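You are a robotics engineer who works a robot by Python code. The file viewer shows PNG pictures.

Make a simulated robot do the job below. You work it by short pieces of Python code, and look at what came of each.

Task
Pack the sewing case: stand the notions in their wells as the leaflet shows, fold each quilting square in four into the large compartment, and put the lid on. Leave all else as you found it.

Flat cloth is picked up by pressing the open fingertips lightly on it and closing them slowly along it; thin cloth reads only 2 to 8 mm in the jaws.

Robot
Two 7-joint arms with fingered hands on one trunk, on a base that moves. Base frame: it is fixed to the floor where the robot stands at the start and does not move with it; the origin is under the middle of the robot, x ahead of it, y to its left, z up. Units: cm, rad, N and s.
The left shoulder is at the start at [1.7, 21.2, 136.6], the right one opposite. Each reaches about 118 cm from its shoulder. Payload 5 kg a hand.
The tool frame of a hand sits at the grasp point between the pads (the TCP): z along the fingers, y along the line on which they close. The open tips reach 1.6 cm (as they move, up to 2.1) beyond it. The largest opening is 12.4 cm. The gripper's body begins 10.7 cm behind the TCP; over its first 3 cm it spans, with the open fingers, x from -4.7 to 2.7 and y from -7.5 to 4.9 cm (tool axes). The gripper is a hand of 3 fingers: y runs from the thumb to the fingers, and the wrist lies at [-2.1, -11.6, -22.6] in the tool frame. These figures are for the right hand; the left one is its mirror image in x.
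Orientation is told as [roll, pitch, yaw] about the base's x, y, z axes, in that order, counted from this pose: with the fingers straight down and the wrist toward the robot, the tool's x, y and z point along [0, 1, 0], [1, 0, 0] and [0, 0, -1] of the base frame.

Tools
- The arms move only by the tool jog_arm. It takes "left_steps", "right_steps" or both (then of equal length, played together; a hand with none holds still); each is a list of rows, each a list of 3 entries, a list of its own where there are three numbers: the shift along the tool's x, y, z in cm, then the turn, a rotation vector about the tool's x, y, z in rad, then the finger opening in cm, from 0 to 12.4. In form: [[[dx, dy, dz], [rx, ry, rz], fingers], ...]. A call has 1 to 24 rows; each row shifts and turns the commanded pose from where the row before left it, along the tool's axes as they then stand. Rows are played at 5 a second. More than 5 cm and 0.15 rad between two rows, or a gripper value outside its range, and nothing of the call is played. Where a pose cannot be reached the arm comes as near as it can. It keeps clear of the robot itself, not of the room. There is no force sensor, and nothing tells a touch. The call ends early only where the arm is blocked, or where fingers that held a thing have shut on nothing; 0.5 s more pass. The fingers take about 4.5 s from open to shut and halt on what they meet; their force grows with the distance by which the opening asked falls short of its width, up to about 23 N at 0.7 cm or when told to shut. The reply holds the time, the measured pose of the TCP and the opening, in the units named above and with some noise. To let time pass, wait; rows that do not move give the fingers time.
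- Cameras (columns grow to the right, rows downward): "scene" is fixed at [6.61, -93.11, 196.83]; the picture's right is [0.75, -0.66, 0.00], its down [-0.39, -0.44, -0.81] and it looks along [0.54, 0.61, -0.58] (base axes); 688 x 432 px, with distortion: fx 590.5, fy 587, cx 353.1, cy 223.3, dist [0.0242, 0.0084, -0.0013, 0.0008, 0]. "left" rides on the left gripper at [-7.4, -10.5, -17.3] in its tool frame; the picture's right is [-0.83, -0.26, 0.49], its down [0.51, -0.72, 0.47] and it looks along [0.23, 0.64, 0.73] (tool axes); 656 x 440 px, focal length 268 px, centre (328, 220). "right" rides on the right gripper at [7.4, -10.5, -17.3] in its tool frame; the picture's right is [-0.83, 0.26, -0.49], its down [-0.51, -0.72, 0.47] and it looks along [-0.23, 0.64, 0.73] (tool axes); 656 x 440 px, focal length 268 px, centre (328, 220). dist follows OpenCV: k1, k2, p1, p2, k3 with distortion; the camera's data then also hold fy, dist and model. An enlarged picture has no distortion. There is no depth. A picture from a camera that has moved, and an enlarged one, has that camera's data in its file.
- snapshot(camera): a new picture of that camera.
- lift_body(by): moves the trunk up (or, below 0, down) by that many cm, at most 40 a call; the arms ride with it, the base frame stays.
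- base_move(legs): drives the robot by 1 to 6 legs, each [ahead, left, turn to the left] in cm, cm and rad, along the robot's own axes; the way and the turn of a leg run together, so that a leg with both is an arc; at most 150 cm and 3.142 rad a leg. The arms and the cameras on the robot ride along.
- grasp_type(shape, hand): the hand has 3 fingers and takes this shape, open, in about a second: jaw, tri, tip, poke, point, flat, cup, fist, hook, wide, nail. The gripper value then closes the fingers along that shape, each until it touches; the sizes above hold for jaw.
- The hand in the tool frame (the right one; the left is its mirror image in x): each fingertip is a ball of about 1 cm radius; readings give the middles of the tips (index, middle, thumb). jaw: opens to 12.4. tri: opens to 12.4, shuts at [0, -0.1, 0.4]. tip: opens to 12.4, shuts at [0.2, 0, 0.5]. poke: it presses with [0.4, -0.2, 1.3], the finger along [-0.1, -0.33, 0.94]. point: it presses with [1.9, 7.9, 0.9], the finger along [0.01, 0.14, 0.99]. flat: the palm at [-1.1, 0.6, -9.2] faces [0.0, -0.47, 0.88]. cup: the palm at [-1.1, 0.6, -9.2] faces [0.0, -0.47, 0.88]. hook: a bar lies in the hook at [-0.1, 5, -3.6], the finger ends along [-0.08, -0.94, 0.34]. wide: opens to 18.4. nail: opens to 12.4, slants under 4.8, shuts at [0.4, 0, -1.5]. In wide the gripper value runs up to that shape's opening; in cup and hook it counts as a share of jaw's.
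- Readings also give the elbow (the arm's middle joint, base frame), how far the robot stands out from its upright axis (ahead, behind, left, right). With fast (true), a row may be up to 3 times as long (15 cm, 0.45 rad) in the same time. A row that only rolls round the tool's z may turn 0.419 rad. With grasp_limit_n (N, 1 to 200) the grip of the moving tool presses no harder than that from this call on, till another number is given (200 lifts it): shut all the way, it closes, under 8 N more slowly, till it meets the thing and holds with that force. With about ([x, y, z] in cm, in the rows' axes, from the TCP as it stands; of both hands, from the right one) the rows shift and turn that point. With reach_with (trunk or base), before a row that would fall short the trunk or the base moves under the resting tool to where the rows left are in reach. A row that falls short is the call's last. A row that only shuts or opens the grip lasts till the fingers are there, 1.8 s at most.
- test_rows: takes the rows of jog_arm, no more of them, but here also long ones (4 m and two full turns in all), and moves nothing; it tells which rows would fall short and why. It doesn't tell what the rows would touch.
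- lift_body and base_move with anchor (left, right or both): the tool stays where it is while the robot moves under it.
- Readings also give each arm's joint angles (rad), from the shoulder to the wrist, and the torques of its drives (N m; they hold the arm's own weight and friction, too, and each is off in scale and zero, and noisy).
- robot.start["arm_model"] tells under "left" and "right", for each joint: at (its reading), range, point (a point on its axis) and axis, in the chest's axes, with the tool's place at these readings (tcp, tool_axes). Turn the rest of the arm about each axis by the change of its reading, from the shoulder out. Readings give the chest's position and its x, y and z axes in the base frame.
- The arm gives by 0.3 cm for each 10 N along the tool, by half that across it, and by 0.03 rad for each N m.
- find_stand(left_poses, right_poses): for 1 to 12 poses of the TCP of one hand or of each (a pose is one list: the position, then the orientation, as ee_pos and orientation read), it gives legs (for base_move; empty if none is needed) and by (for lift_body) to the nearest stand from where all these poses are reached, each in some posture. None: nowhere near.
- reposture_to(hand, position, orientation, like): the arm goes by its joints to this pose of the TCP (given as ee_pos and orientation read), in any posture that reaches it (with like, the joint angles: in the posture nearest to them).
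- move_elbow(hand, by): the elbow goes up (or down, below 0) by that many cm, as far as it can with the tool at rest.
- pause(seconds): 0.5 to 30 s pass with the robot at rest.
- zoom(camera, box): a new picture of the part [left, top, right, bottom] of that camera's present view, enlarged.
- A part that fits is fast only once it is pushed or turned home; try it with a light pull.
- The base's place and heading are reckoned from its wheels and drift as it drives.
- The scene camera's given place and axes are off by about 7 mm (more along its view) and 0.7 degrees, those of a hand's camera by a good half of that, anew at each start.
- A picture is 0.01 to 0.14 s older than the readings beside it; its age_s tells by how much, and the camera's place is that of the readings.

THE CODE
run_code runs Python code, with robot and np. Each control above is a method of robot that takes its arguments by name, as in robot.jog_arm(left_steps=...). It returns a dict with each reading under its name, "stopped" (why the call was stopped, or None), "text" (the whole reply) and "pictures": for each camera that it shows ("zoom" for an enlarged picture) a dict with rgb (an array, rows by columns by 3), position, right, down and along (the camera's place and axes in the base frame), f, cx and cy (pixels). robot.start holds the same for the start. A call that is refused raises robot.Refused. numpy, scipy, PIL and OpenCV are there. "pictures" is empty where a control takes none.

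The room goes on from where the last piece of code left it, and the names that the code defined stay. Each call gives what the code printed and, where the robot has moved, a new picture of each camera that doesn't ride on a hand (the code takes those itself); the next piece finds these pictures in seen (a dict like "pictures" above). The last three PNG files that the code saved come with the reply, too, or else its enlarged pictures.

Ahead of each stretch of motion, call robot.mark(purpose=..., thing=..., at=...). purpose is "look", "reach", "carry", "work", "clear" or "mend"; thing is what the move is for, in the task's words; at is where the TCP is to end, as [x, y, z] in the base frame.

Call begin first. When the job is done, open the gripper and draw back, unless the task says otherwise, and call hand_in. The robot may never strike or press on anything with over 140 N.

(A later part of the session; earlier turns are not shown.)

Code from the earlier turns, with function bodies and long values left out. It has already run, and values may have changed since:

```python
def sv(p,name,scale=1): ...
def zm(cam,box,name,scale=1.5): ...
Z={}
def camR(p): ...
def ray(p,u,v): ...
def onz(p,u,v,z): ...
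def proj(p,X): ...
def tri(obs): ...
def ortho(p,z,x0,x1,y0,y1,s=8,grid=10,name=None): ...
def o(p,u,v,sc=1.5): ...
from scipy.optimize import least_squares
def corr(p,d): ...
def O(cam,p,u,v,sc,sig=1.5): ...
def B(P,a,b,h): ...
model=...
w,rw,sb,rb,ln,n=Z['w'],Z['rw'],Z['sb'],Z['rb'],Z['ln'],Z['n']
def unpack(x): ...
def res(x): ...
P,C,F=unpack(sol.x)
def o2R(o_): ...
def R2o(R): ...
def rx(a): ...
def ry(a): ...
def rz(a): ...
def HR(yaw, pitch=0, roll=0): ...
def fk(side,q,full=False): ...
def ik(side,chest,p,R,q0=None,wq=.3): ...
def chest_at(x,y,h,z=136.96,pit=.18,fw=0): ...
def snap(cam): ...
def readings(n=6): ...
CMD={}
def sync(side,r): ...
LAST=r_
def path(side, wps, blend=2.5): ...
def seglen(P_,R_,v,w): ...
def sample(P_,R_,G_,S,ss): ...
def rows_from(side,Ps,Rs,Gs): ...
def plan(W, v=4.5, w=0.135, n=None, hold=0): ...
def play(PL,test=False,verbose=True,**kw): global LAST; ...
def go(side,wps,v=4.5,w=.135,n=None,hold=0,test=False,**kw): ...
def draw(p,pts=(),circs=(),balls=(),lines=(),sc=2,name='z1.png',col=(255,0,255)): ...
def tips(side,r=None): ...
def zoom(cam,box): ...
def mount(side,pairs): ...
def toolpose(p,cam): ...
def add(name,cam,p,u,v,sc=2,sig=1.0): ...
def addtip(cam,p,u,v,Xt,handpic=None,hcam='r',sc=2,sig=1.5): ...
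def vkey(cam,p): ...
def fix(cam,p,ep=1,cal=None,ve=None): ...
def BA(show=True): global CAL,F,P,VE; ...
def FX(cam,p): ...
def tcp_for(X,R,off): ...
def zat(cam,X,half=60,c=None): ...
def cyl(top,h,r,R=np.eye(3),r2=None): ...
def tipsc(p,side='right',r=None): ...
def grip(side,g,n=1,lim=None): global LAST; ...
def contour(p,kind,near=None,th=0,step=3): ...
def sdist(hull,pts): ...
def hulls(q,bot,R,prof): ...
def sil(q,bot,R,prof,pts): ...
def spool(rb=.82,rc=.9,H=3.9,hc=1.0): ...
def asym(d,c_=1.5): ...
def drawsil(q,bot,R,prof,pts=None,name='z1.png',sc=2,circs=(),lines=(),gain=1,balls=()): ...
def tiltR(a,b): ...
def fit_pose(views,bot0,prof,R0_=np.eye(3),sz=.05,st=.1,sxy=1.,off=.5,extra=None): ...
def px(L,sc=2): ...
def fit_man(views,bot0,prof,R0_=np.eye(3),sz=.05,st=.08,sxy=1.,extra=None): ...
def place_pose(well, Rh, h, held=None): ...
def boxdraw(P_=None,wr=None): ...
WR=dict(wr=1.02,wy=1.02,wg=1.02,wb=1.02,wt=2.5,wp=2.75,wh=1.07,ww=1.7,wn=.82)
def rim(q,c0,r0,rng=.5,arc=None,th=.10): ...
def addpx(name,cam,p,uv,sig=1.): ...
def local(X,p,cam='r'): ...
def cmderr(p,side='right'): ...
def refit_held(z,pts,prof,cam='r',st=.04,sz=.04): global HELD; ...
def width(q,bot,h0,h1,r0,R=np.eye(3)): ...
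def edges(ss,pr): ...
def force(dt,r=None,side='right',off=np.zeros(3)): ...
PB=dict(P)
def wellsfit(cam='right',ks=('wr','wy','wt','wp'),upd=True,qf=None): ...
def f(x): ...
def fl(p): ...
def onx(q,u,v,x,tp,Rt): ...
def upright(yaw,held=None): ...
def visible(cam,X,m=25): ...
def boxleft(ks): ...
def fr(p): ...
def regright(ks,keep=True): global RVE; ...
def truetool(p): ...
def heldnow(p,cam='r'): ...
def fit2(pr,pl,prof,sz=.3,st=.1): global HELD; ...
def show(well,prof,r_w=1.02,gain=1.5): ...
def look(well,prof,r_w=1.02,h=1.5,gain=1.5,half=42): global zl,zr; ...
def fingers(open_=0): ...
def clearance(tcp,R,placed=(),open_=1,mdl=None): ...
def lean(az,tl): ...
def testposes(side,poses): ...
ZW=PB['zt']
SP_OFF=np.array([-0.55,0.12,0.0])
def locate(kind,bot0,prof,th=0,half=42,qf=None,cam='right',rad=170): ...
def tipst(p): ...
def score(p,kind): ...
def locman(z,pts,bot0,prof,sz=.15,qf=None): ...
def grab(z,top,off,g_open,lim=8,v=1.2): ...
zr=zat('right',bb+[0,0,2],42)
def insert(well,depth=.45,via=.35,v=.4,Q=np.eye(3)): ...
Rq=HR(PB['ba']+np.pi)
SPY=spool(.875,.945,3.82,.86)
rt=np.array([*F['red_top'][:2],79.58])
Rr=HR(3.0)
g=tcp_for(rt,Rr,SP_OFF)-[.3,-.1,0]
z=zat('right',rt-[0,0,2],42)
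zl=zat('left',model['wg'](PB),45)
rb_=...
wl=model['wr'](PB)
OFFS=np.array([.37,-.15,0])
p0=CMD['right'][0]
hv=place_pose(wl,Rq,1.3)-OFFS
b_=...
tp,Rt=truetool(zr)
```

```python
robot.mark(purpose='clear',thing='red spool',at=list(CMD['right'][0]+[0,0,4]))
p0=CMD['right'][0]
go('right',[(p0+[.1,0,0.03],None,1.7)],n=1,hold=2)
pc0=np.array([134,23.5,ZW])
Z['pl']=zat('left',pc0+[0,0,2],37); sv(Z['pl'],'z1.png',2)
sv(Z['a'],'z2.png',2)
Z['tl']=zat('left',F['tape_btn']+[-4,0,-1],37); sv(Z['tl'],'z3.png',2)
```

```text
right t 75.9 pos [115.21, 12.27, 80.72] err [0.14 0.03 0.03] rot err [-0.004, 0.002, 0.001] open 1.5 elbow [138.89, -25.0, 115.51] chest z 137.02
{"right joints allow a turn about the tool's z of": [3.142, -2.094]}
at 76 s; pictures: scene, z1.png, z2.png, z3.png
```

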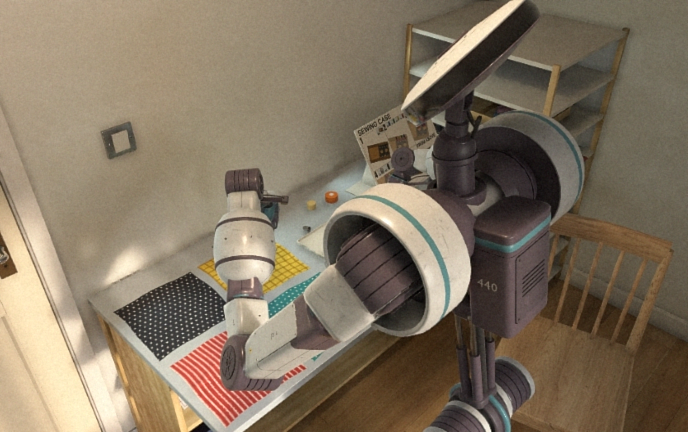

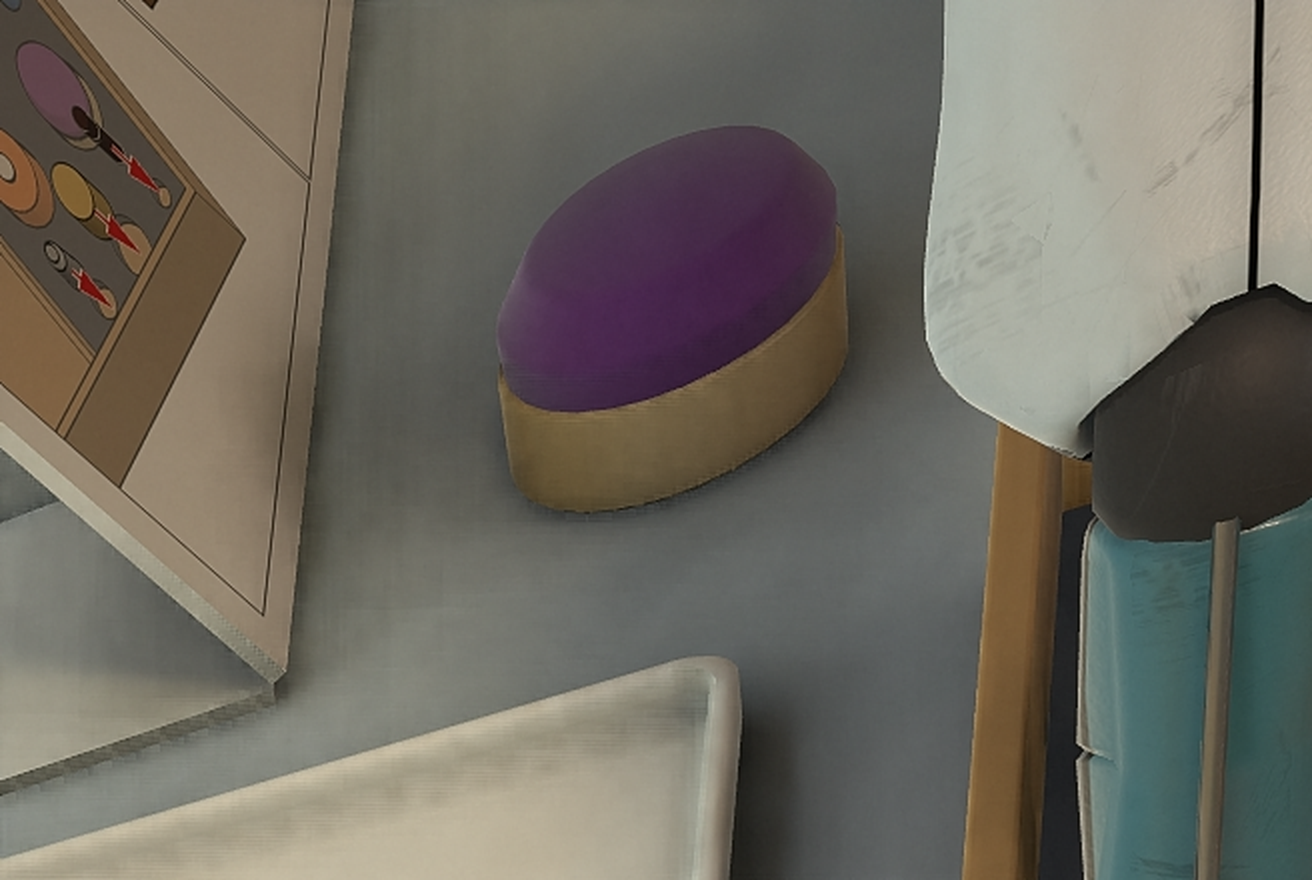

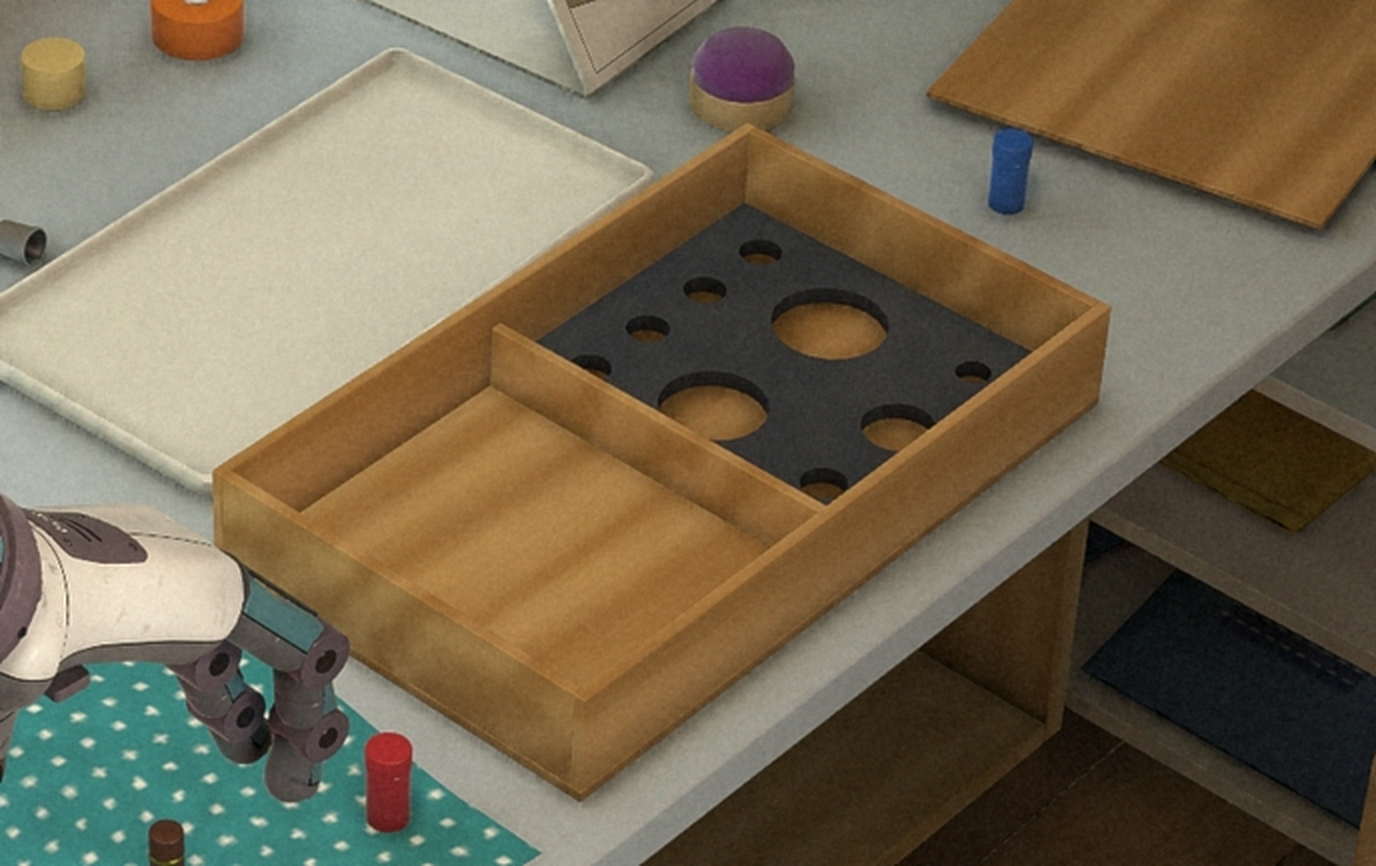

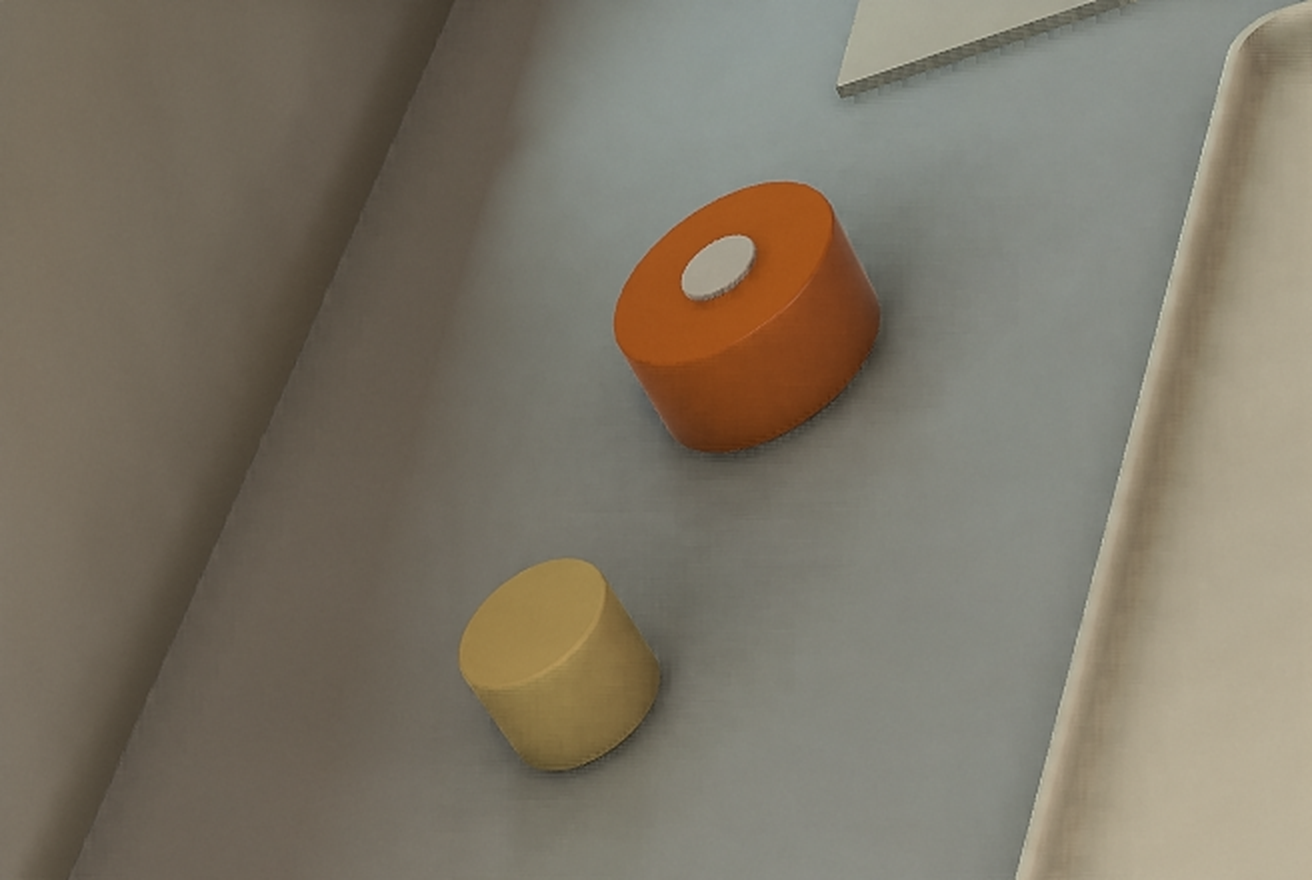

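```python
def fs(p):
    q=fix('s',p); q['position']=q['position']+np.array([.05,-.05,.08]); return q
def fitprof(views,mk,x0,b0):
    f=lambda x:np.concatenate([sil(q,np.array([x[0],x[1],b0[2]]),np.eye(3),mk(x[2:]),px(p_))/1.5 for q,p_ in views]+[(x[2:]-x0)/.5])
    s_=least_squares(f,list(b0[:2])+list(x0),loss='soft_l1'); print(s_.x,np.sqrt(np.mean(s_.fun**2))); return np.array([*s_.x[:2],b0[2]]),mk(s_.x[2:])
mkp=lambda x:[[(0,x[0]),(x[1],x[0])],[(x[1],x[2]),(x[3],x[2]),(x[4],x[5]),(x[6],x[7])]]
pc,PIN=fitprof([(fl(Z['pl']),[(501,385),(506,440),(513,480),(535,503),(580,513),(640,505),(710,483),(780,441),(825,395),(847,350),(846,290),(843,240),(837,200),(820,165),(785,135),(745,125),(690,132),(620,162),(560,205),(525,255),(500,315),(497,345)]),
   (fs(Z['a']),[(690,85),(691,105),(710,124),(780,121),(795,100),(796,72),(793,58),(780,40),(745,26),(710,38),(695,58)])],mkp,np.array([2.55,1.8,2.5,2.7,3.6,2.0,4.0,1.2]),pc0)
drawsil(fl(Z['pl']),pc,np.eye(3),PIN,name='z1.png',gain=1.3)
mkc=lambda x:[[(0,x[0]),(x[1],x[0])]]
tc,TAPE=fitprof([(fl(Z['tl']),[(614,325),(630,365),(660,415),(680,442),(720,452),(780,436),(840,396),(872,350),(880,315),(860,262),(835,210),(815,188),(775,181),(720,198),(660,240),(625,285)]),
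   (fs(n),[(820,200),(822,265),(850,297),(905,310),(965,298),(993,265),(993,197),(970,165),(905,149),(845,165)])],mkc,np.array([2.35,2.4]),np.array([120.7,46.85,ZW]))
wc,WAX=fitprof([(fl(Z['tl']),[(459,655),(475,692),(500,728),(525,762),(560,771),(605,756),(645,720),(660,680),(640,636),(610,585),(595,565),(565,558),(520,573),(480,607)]),
   (fs(n),[(582,303),(584,370),(605,394),(642,403),(682,394),(703,368),(700,300),(680,277),(641,269),(602,278)])],mkc,np.array([1.6,2.3]),np.array([111.9,47.45,ZW]))
def fingers2(yi,ym,yt):
    # tip y of index, middle, thumb; joints follow
    di=yi-.96;dm=ym-1.42;dt=-yt-1.62
    idx=[(.85,yi,.48),(.85,2.0+.93*di,-1.0-.05*di),(1.15,3.16+.72*di,-3.97+.05*di)]
    mid=[(-1.58,ym,.46),(-1.65,3.25+.8*dm,-.45-.17*dm),(-1.7,5.05+.55*dm,-3.55-.03*dm)]
    th=[(0,yt,.35),(.05,-2.8-.85*dt,-1.82-.05*dt),(0,-4.3-.6*dt,-4.8)]
    pts=[];rad=[]
    for ch_,rr in ((idx,(1,1.1,1.2)),(mid,(1,1.1,1.2)),(th,(1.05,1.25,1.3))):
        for i in range(2):
            for t in np.linspace(0,1,8): pts.append(np.array(ch_[i])*(1-t)+np.array(ch_[i+1])*t); rad.append(rr[i]*(1-t)+rr[i+1]*t)
    return np.array(pts),np.array(rad)
SP4=[(k,(.945,3.85)) for k in ('wr','wy','wg','wb')]
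def scan(well,r,hg,placed,depth=.35,extra=.5):
    yt=-(r+1.0)-extra/2; mdl=fingers2(-yt,-yt,yt); out=[]
    for yw in range(0,270,15):
        R=HR(np.radians(yw)+PB['ba']); c_=clearance(place_pose(model[well](PB),R,-depth,(np.array([-.3,.1,hg+.45]),np.diag([1,-1,-1.]))),R,placed,mdl=mdl)
        c_.pop('foam'); k=min(c_,key=c_.get); out.append((yw,k,c_[k]))
    print(well,out)
scan('wp',2.55,1.6,SP4); scan('wp',2.5,2.4,SP4); scan('wt',2.35,1.8,SP4+[('wp',(2.55,3.5))])
scan('ww',1.6,1.8,SP4+[('wp',(2.55,3.5)),('wt',(2.35,2.4))])
scan('wn',.7,3.3,SP4+[('wp',(2.55,3.5)),('wt',(2.35,2.4))])
scan('wh',.8,1.6,SP4+[('wp',(2.55,3.5)),('wt',(2.35,2.4))])
```

```text
[137.38  24.08   2.55  -0.01   2.58   2.37   3.32   2.     3.83   1.11] 0.6992529050855083
[120.84  46.86   2.39   2.28] 0.3359450555979602
[112.    47.51   1.6    2.28] 0.29434704967745673
wp [(0, 'right', -2.28), (15, 'right', -2.44), (30, 'right', -2.2), (45, 'right', -1.57), (60, 'right', -0.6), (75, 'wb', -0.8), (90, 'wb', -1.09), (105, 'wg', -0.33), (120, 'wg', -1.21), (135, 'wg', -0.67), (150, 'right', -0.75), (165, 'right', -1.27), (180, 'right', -1.52), (195, 'right', -1.45), (210, 'right', -1.04), (225, 'right', -0.39), (240, 'wb', -0.09), (255, 'wb', -0.57)]
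wp [(0, 'right', -1.87), (15, 'right', -2.04), (30, 'right', -1.83), (45, 'right', -1.26), (60, 'right', -0.38), (75, 'wb', -0.55), (90, 'wb', -0.78), (105, 'wg', -0.07), (120, 'wg', -0.81), (135, 'wg', -0.52), (150, 'right', -0.49), (165, 'right', -0.95), (180, 'right', -1.19), (195, 'right', -1.12), (210, 'right', -0.8), (225, 'right', -0.18), (240, 'wb', 0.21), (255, 'wb', -0.19)]
wt [(0, 'div', -0.61), (15, 'div', -0.56), (30, 'div', -0.25), (45, 'wy', -0.15), (60, 'wy', -0.2), (75, 'wy', -0.73), (90, 'wy', -0.83), (105, 'wr', -0.16), (120, 'wr', -1.08), (135, 'wr', -0.53), (150, 'div', -0.59), (165, 'div', -0.76), (180, 'div', -1.11), (195, 'div', -1.3), (210, 'div', -1.15), (225, 'div', -0.79), (240, 'div', -0.03), (255, 'wy', -0.25)]
ww [(0, 'front', 1.46), (15, 'wp', 1.34), (30, 'wp', 0.74), (45, 'front', 0.01), (60, 'front', -0.66), (75, 'front', -1.15), (90, 'front', -1.23), (105, 'front', -1.23), (120, 'front', -1.0), (135, 'front', -0.42), (150, 'front', 0.35), (165, 'front', 1.33), (180, 'front', 1.54), (195, 'front', 0.55), (210, 'front', -0.26), (225, 'front', -0.87), (240, 'front', -1.13), (255, 'front', -1.54)]
wn [(0, 'right', -1.65), (15, 'right', -1.88), (30, 'right', -1.85), (45, 'right', -1.56), (60, 'right', -1.03), (75, 'right', -0.36), (90, 'front', 0.01), (105, 'front', 0.02), (120, 'front', 0.2), (135, 'right', 0.12), (150, 'right', -0.35), (165, 'right', -0.64), (180, 'right', -0.81), (195, 'right', -0.8), (210, 'right', -0.62), (225, 'right', -0.31), (240, 'front', -0.09), (255, 'front', -0.42)]
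wh [(0, 'div', -0.26), (15, 'div', -0.25), (30, 'div', -0.06), (45, 'div', 0.3), (60, 'front', -0.26), (75, 'front', -0.68), (90, 'front', -0.87), (105, 'front', -0.84), (120, 'front', -0.58), (135, 'div', -0.15), (150, 'div', -0.37), (165, 'div', -0.69), (180, 'div', -0.97), (195, 'div', -1.18), (210, 'div', -1.14), (225, 'div', -0.94), (240, 'front', -0.75), (255, 'front', -1.25)]
at 76 s; pictures: z1.png
```

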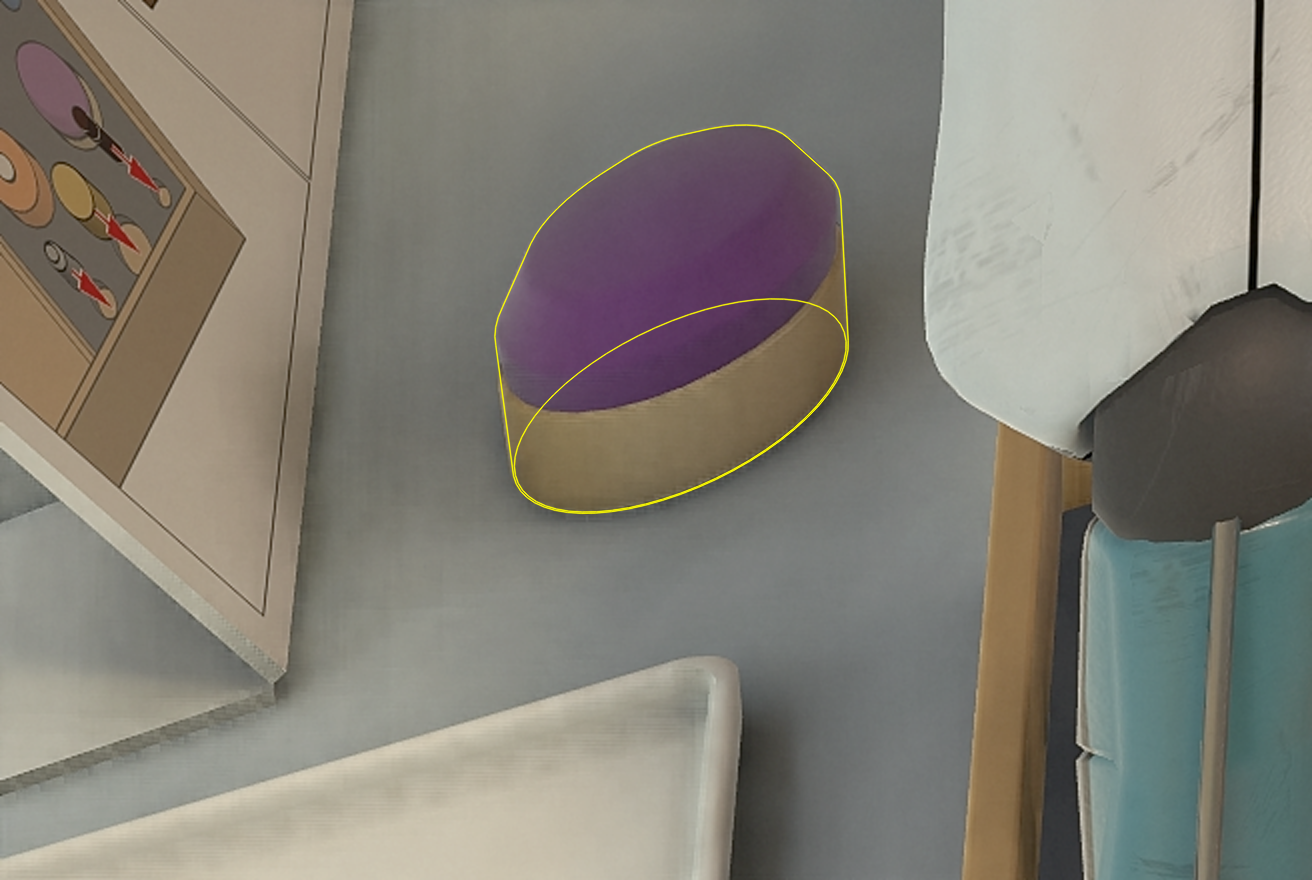

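```python
def gripmodel(r,cx=-.35,rel=.15):
    yi=np.sqrt((r+.92)**2-(.85-cx)**2); ym=np.sqrt((r+.92)**2-(-1.58-cx)**2); yt=np.sqrt((r+.97)**2-cx**2)
    cy=(yt-(yi+ym)/2)/2; half=yt-cy+rel
    return fingers2(half,half,-half),np.array([cx,cy]),2*(half-.95)
def scan2(well,r,hg,placed,depth,yaws,tilts=(0,3),pre=(0,5)):
    mdl,cxy,g=gripmodel(r); res=[]
    for yw in yaws:
        for pr in pre:
            Rrel=rx(np.radians(pr))  # object axes in tool frame change with hand pitch
            Rh0=HR(np.radians(yw)+PB['ba'],np.radians(pr)); Hd=(np.array([*cxy,.45])+Rh0.T@[0,0,-hg],Rh0.T)
            for tl in tilts:
                for az in ([0] if tl==0 else range(0,360,30)):
                    R=lean(az,tl)@Rh0; c_=clearance(place_pose(model[well](PB),R,-depth,Hd),R,placed,mdl=mdl); fo=c_.pop('foam'); k=min(c_,key=c_.get)
                    res.append((c_[k],yw,pr,tl,az,k,fo))
    print(well,'g',round(g,2))
    for pr in pre:
        for tl in tilts: print('  ',sorted([x for x in res if x[2]==pr and x[3]==tl],reverse=True)[:3])
scan2('wp',2.57,2.1,SP4,.15,range(50,150,3))
scan2('wt',2.39,1.85,SP4+[('wp',(2.57,3.3))],.15,range(30,150,3))
```

```text
wp g 5.19
   [(0.04, 65, 0, 0, 0, 'right', 0.92), (0.03, 104, 0, 0, 0, 'wg', 0.92), (0.02, 68, 0, 0, 0, 'wb', 0.92)]
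   [(0.28, 65, 0, 3, 210, 'wb', 0.83), (0.27, 104, 0, 3, 270, 'wb', 0.81), (0.23, 104, 0, 3, 240, 'wg', 0.85)]
   [(0.27, 104, 5, 0, 0, 'wb', 0.68), (0.22, 68, 5, 0, 0, 'wb', 0.68), (0.22, 65, 5, 0, 0, 'right', 0.68)]
   [(0.48, 104, 5, 3, 240, 'wg', 0.53), (0.47, 68, 5, 3, 270, 'wb', 0.51), (0.47, 65, 5, 3, 210, 'right', 0.51)]
wt g 4.82
   [(0.25, 39, 0, 0, 0, 'div', 0.67), (0.2, 63, 0, 0, 0, 'wy', 0.67), (0.17, 42, 0, 0, 0, 'wy', 0.67)]
   [(0.42, 63, 0, 3, 240, 'wy', 0.56), (0.39, 63, 0, 3, 210, 'wy', 0.58), (0.39, 39, 0, 3, 330, 'wy', 0.57)]
   [(0.44, 63, 5, 0, 0, 'wy', 0.45), (0.34, 60, 5, 0, 0, 'wy', 0.45), (0.3, 66, 5, 0, 0, 'wy', 0.45)]
   [(0.68, 63, 5, 3, 240, 'wy', 0.26), (0.65, 63, 5, 3, 270, 'wy', 0.29), (0.6, 63, 5, 3, 210, 'wy', 0.28)]
at 76 s; pictures: none, as the robot has not moved
```

```python
print('leaflet foot',onz(fl(Z['pl']),*px([(286,678)])[0],ZW+.3),onz(fl(Z['pl']),*px([(352,5)])[0],ZW+.3))
PIN=[[(0,2.565),(1.7,2.565)],[(1.7,2.53),(2.37,2.55),(3.32,2.0),(3.83,1.11)]]
def heldmodel(r,hg,pre):
    _,cxy,g_=gripmodel(r); R0_=HR(0,np.radians(pre)); return (np.array([*cxy,.45])+R0_.T@[0,0,-hg],R0_.T),g_
HELD,grel=heldmodel(2.56,2.0,5); print(HELD[0],grel)
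Rpk=HR(np.radians(160),np.radians(5)); g=pc-Rpk@HELD[0]-[.3,-.15,0]
p0=CMD['right'][0]
robot.mark(purpose='reach',thing='pincushion',at=list(g))
go('right',[(p0+[0,0,3],None,1.8),(p0+[4,2,5],None,3.5),(g+[-3,-2,7.5],Rpk,7),(g+[0,0,4.5],Rpk,7)],v=[1.5,4,4,2],hold=1)
z=zat('right',pc+[0,0,2],60); drawsil(fr(z),pc,np.eye(3),PIN,gain=1.4,name='z1.png',balls=[(x,1) for x in tipst(z)])
zl=zat('left',model['wy'](PB),50); drawsil(fl(zl),None,None,None,name='z2.png',gain=1.4)
```

```text
leaflet foot [131.92  29.28  76.  ] [153.32  32.99  76.  ]
[-0.35 -0.05  2.44] 5.17357486201435
right t 78.8 pos [137.21, 23.8, 82.58] err [ 0.09 -0.05 -0.06] rot err [-0.002, -0.001, -0.003] open 6.6 elbow [136.11, -19.01, 115.6] chest z 136.92
{"right joints allow a turn about the tool's z of": [1.047, -0.698]}
at 79 s; pictures: scene, z1.png, z2.png
```

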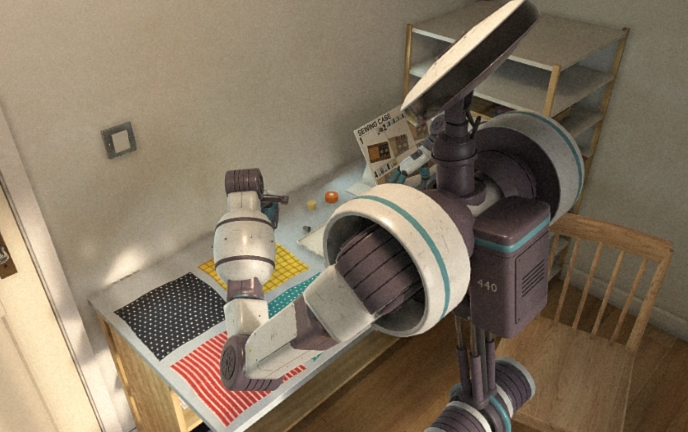

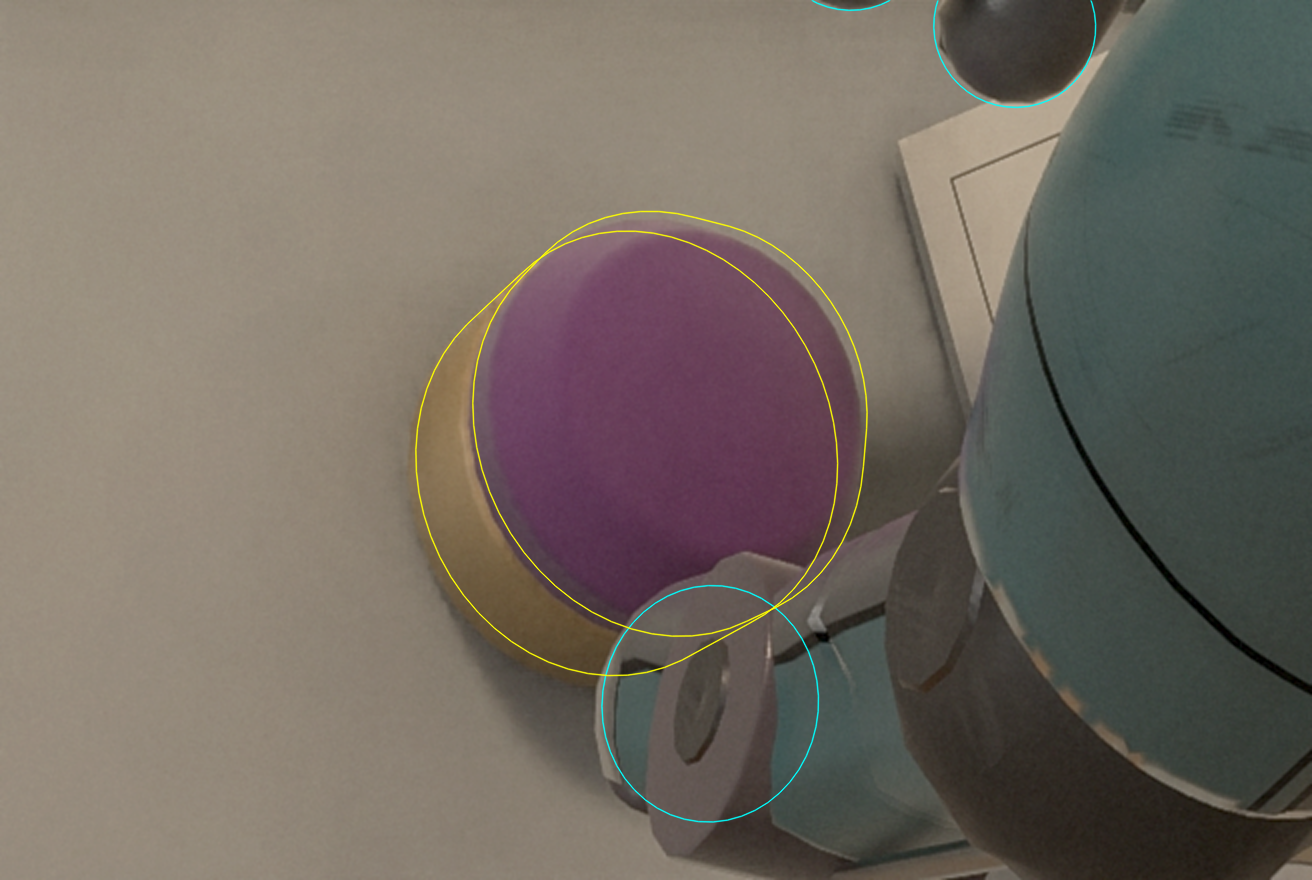

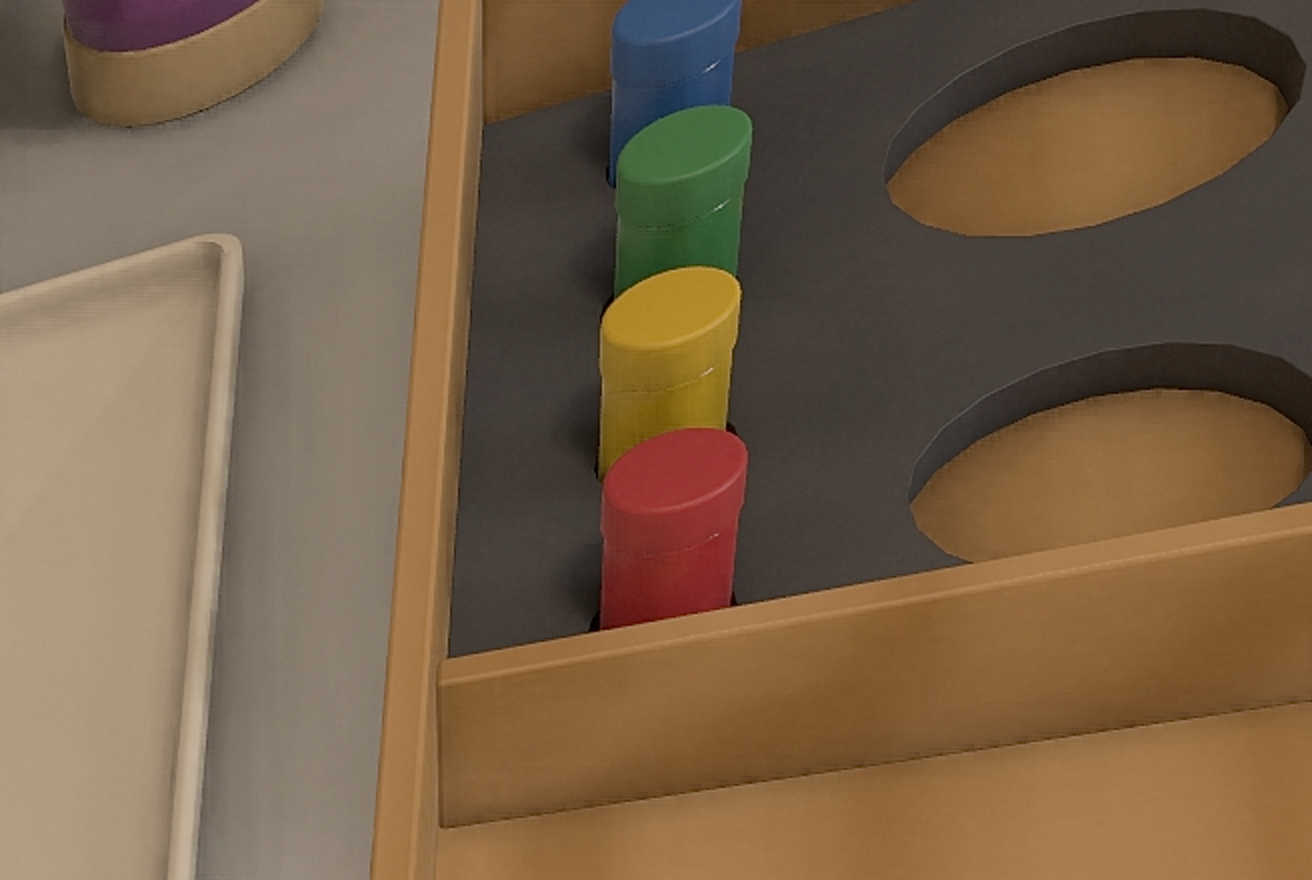

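```python
pb=locman(z,[(480,315),(440,355),(415,410),(410,470),(425,550),(470,620),(530,666),(590,684),(560,246),(610,222),(660,217),(730,232),(800,278),(845,345),(862,420),(855,490)],pc,PIN,sz=.12)
grab(z,pb,HELD[0],6.8)
zr=zat('right',pb+[0,0,2],60); zl=zat('left',pb+[0,0,3],42); b_,R_=heldnow(zr)
drawsil(fr(zr),b_,R_,PIN,gain=1.4,name='z1.png'); drawsil(fl(zl),b_,R_,PIN,gain=1.4,name='z2.png',balls=[(x,1) for x in tipst(zr)])
```

```text
rms 0.3755558231631804
found [137.5   23.99  75.71] shift [ 0.12 -0.09  0.01]
move [ 0.07  0.01 -4.37]
right t 80.3 pos [137.33, 23.83, 78.21] err [ 0.14 -0.03 -0.05] rot err [-0.003, -0.003, -0.003] open 6.6 elbow [134.11, -17.21, 114.1] chest z 136.95
{"right joints allow a turn about the tool's z of": [1.047, -0.349]}
right t 82.0 open 4.12 [[0.83, 3.04, 0.46], [-1.6, 2.99, 0.49], [0.06, -3.34, 0.33]] [137.35, 23.82, 78.26] None
at 82 s; pictures: scene, z1.png, z2.png
```

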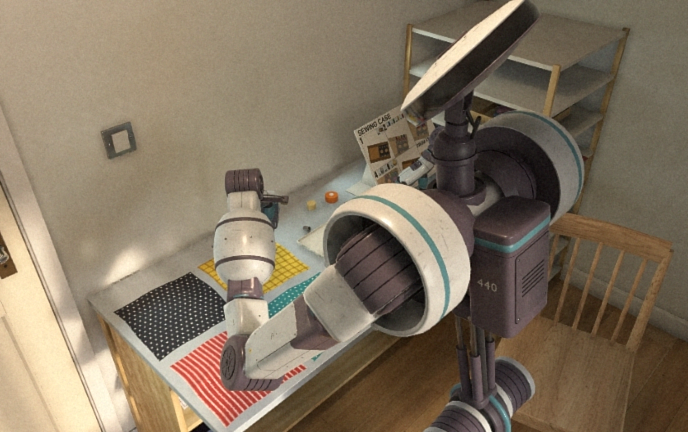

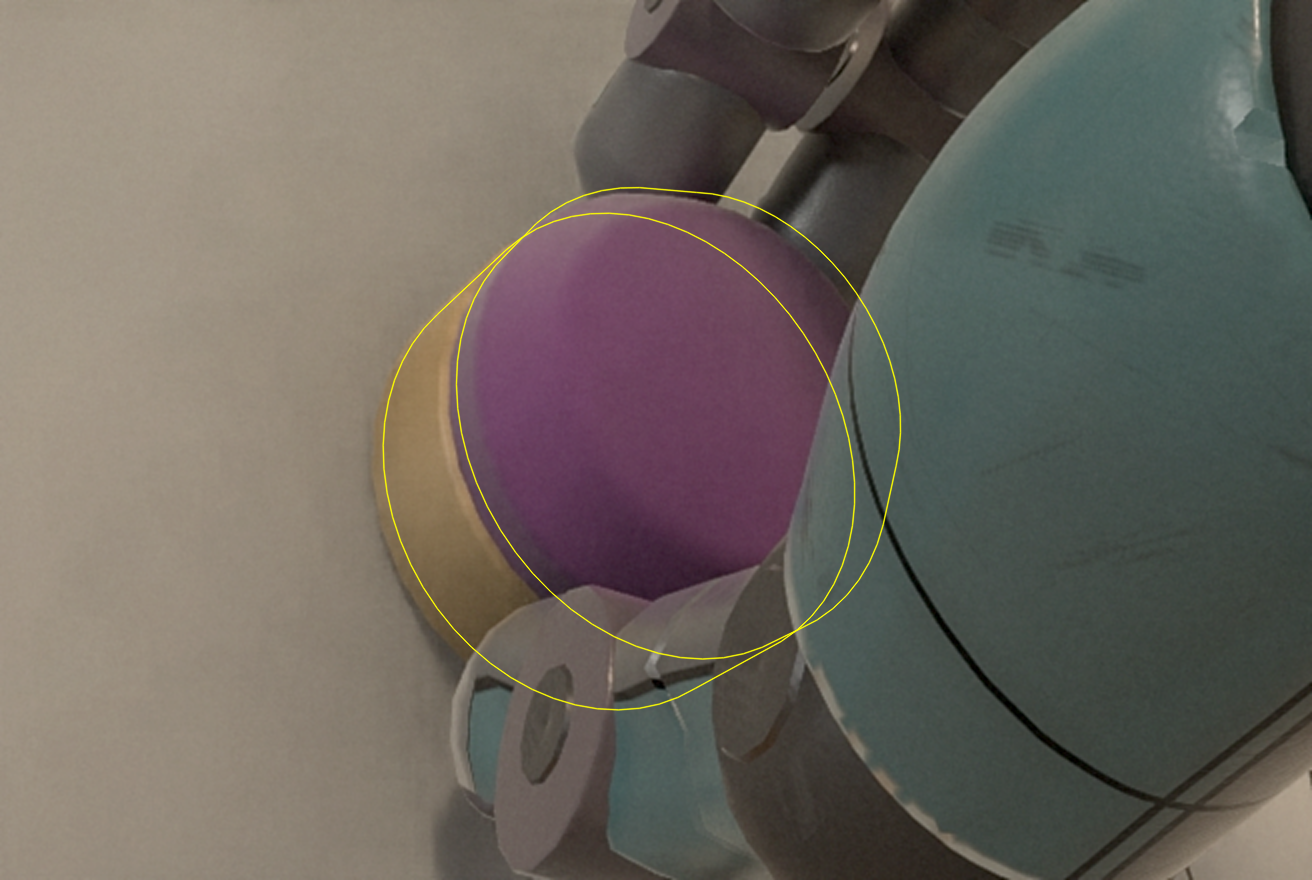

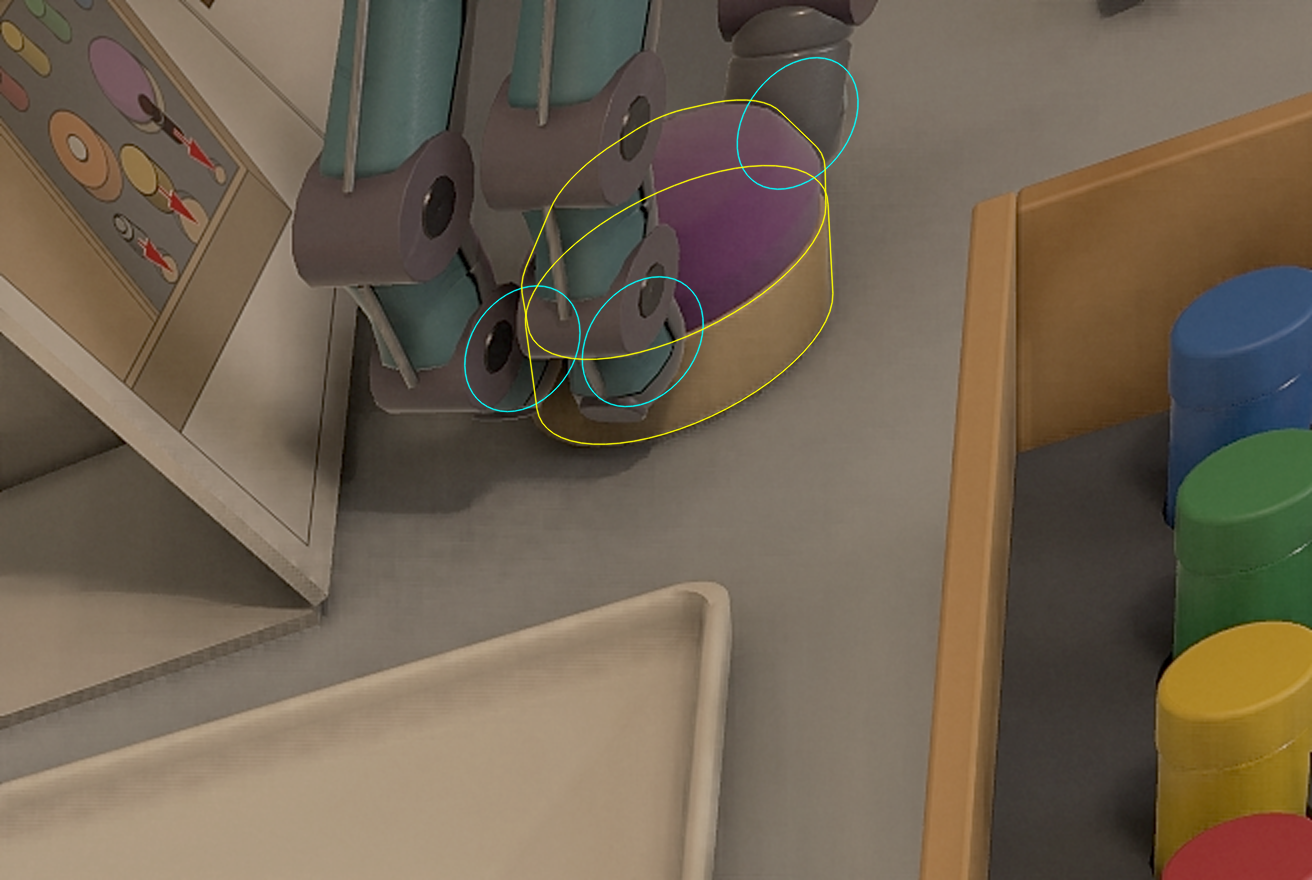

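```python
wl=model['wp'](PB); Rp=lean(255,2)@HR(np.radians(104)+PB['ba'],np.radians(5)); OFFS=np.array([.08,0,0])
HELD=(HELD[0]+[.08,-.05,0],HELD[1])
robot.mark(purpose='carry',thing='pincushion',at=list(place_pose(wl,Rp,-.2)))
p0=CMD['right'][0]; hv=place_pose(wl,Rp,2.3)-OFFS
go('right',[(p0+[0,-.2,3],None,0),(p0+[-1.5,-2.5,7.5],HR(np.radians(150),np.radians(5)),0),(hv+[.7,1,3.6],Rp,0),(hv,Rp,0)],v=[2.5,3.5,4,1.8],hold=1)
T0=np.array(LAST['right_joint torques'])
RVE=np.zeros(6); regright(['wt','wh','ww','wn'])
look(wl,PIN,WR['wp'],h=2.5,half=62)
```

```text
right t 85.3 pos [125.81, 7.63, 81.77] err [ 0.01  0.05 -0.08] rot err [-0.001, -0.0, 0.002] open 4.05 elbow [146.31, -34.01, 133.29] chest z 136.93
{"right joints allow a turn about the tool's z of": [2.793, 0.0]}
wt 2.509 71 [0.01 0.01 0.  ]
wh 1.066 72 [-0.01 -0.01  0.  ]
ww 1.712 71 [ 0.02 -0.    0.  ]
wn 0.817 71 [-0.01  0.    0.  ]
RVE [ 0.09 -0.11 -0.24] [ 0.3  -0.11 -0.12] tcp offset [ 0.15 -0.03 -0.16]
foot-well [ 0.05 -0.06  2.1 ] axis [-0.009, -0.039, 0.999] [[0.83, 3.04, 0.46], [-1.6, 2.99, 0.49], [0.06, -3.34, 0.33]]
at 85 s; pictures: scene, z1.png, z2.png
```

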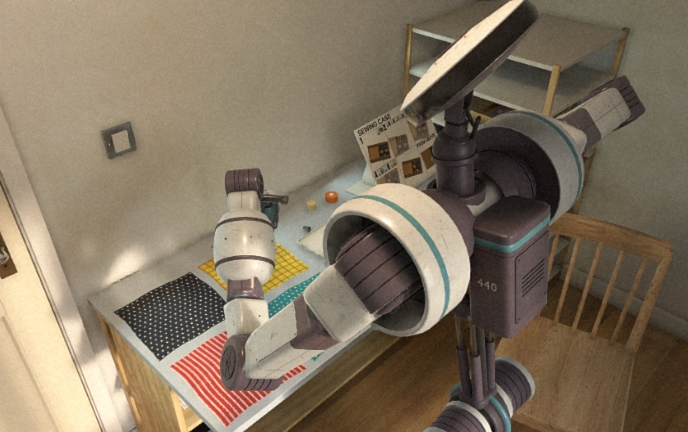

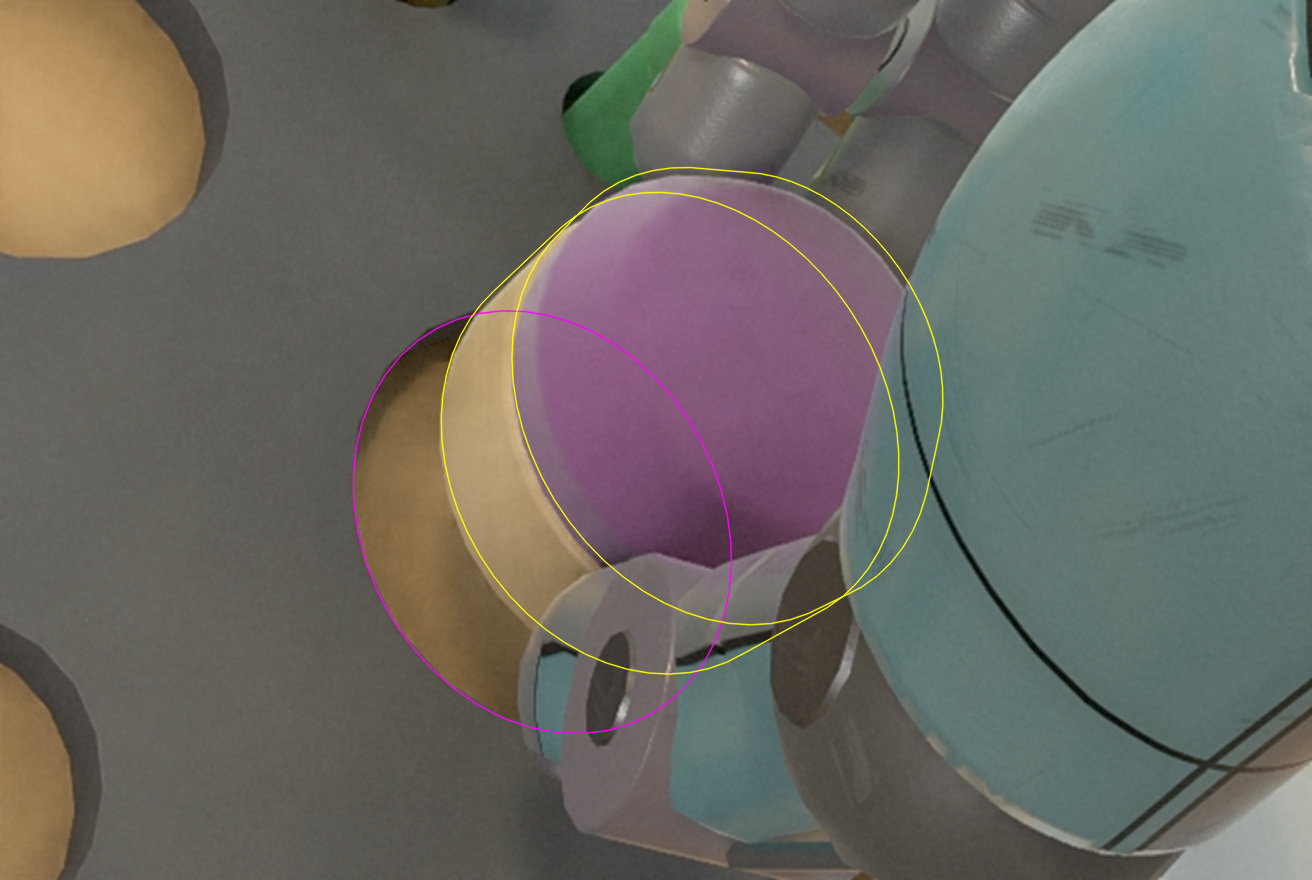

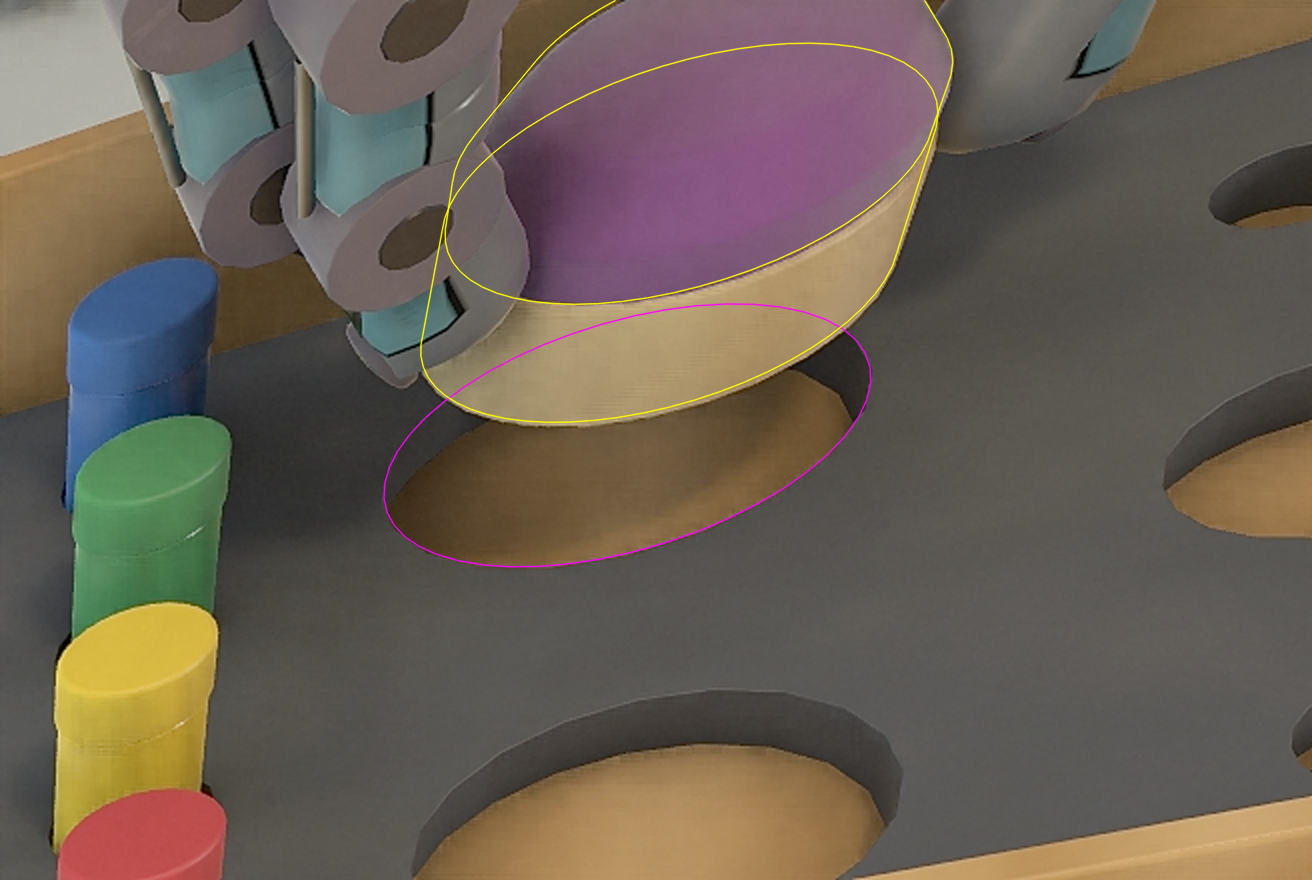

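```python
b_,R_=fit2([(560,234),(520,274),(475,316),(450,360),(439,420),(447,490),(480,565),(528,625)],
 [(425,378),(450,404),(500,421),(570,427),(660,416),(750,386),(830,340),(878,298),(897,260),(920,198),(935,150)],PIN,st=.02)
tp,Rt=truetool(zr); ft=np.array(LAST['right_fingertips'])
for mdl in (fingers2(*ft[:,1]),fingers2(3.4,3.4,-3.45)): print(clearance(tp+wl-[0,0,.25]-b_,Rt,SP4,mdl=mdl))
insert(wl,.25,.4); look(wl,PIN,WR['wp'],h=1.5,half=62)
```

```text
rms 0.515598738513479
held [-0.31 -0.17  2.56] [0.003, 0.093, -0.996] foot [126.23   7.85  79.1 ] axis [-0.014, -0.034, 0.999]
{'back': 2.89, 'front': 4.23, 'right': 2.59, 'div': 9.98, 'foam': 0.5, 'wr': 6.52, 'wy': 2.85, 'wg': 0.65, 'wb': 0.42}
{'back': 2.67, 'front': 4.17, 'right': 2.57, 'div': 9.91, 'foam': 0.49, 'wr': 6.38, 'wy': 2.63, 'wg': 0.47, 'wb': 0.36}
right t 86.9 pos [125.78, 7.69, 79.54] err [ 0.08  0.01 -0.08] rot err [-0.002, -0.003, 0.002] open 4.05 elbow [146.08, -33.91, 131.22] chest z 136.93
{"right joints allow a turn about the tool's z of": [2.793, 0.0]}
force [ 1.25 -5.32  4.44]
foot-well [ 0.03 -0.03 -0.24] axis [-0.015, -0.034, 0.999] [[0.83, 3.04, 0.46], [-1.6, 2.99, 0.49], [0.06, -3.34, 0.33]]
at 87 s; pictures: scene, z1.png, z2.png
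```

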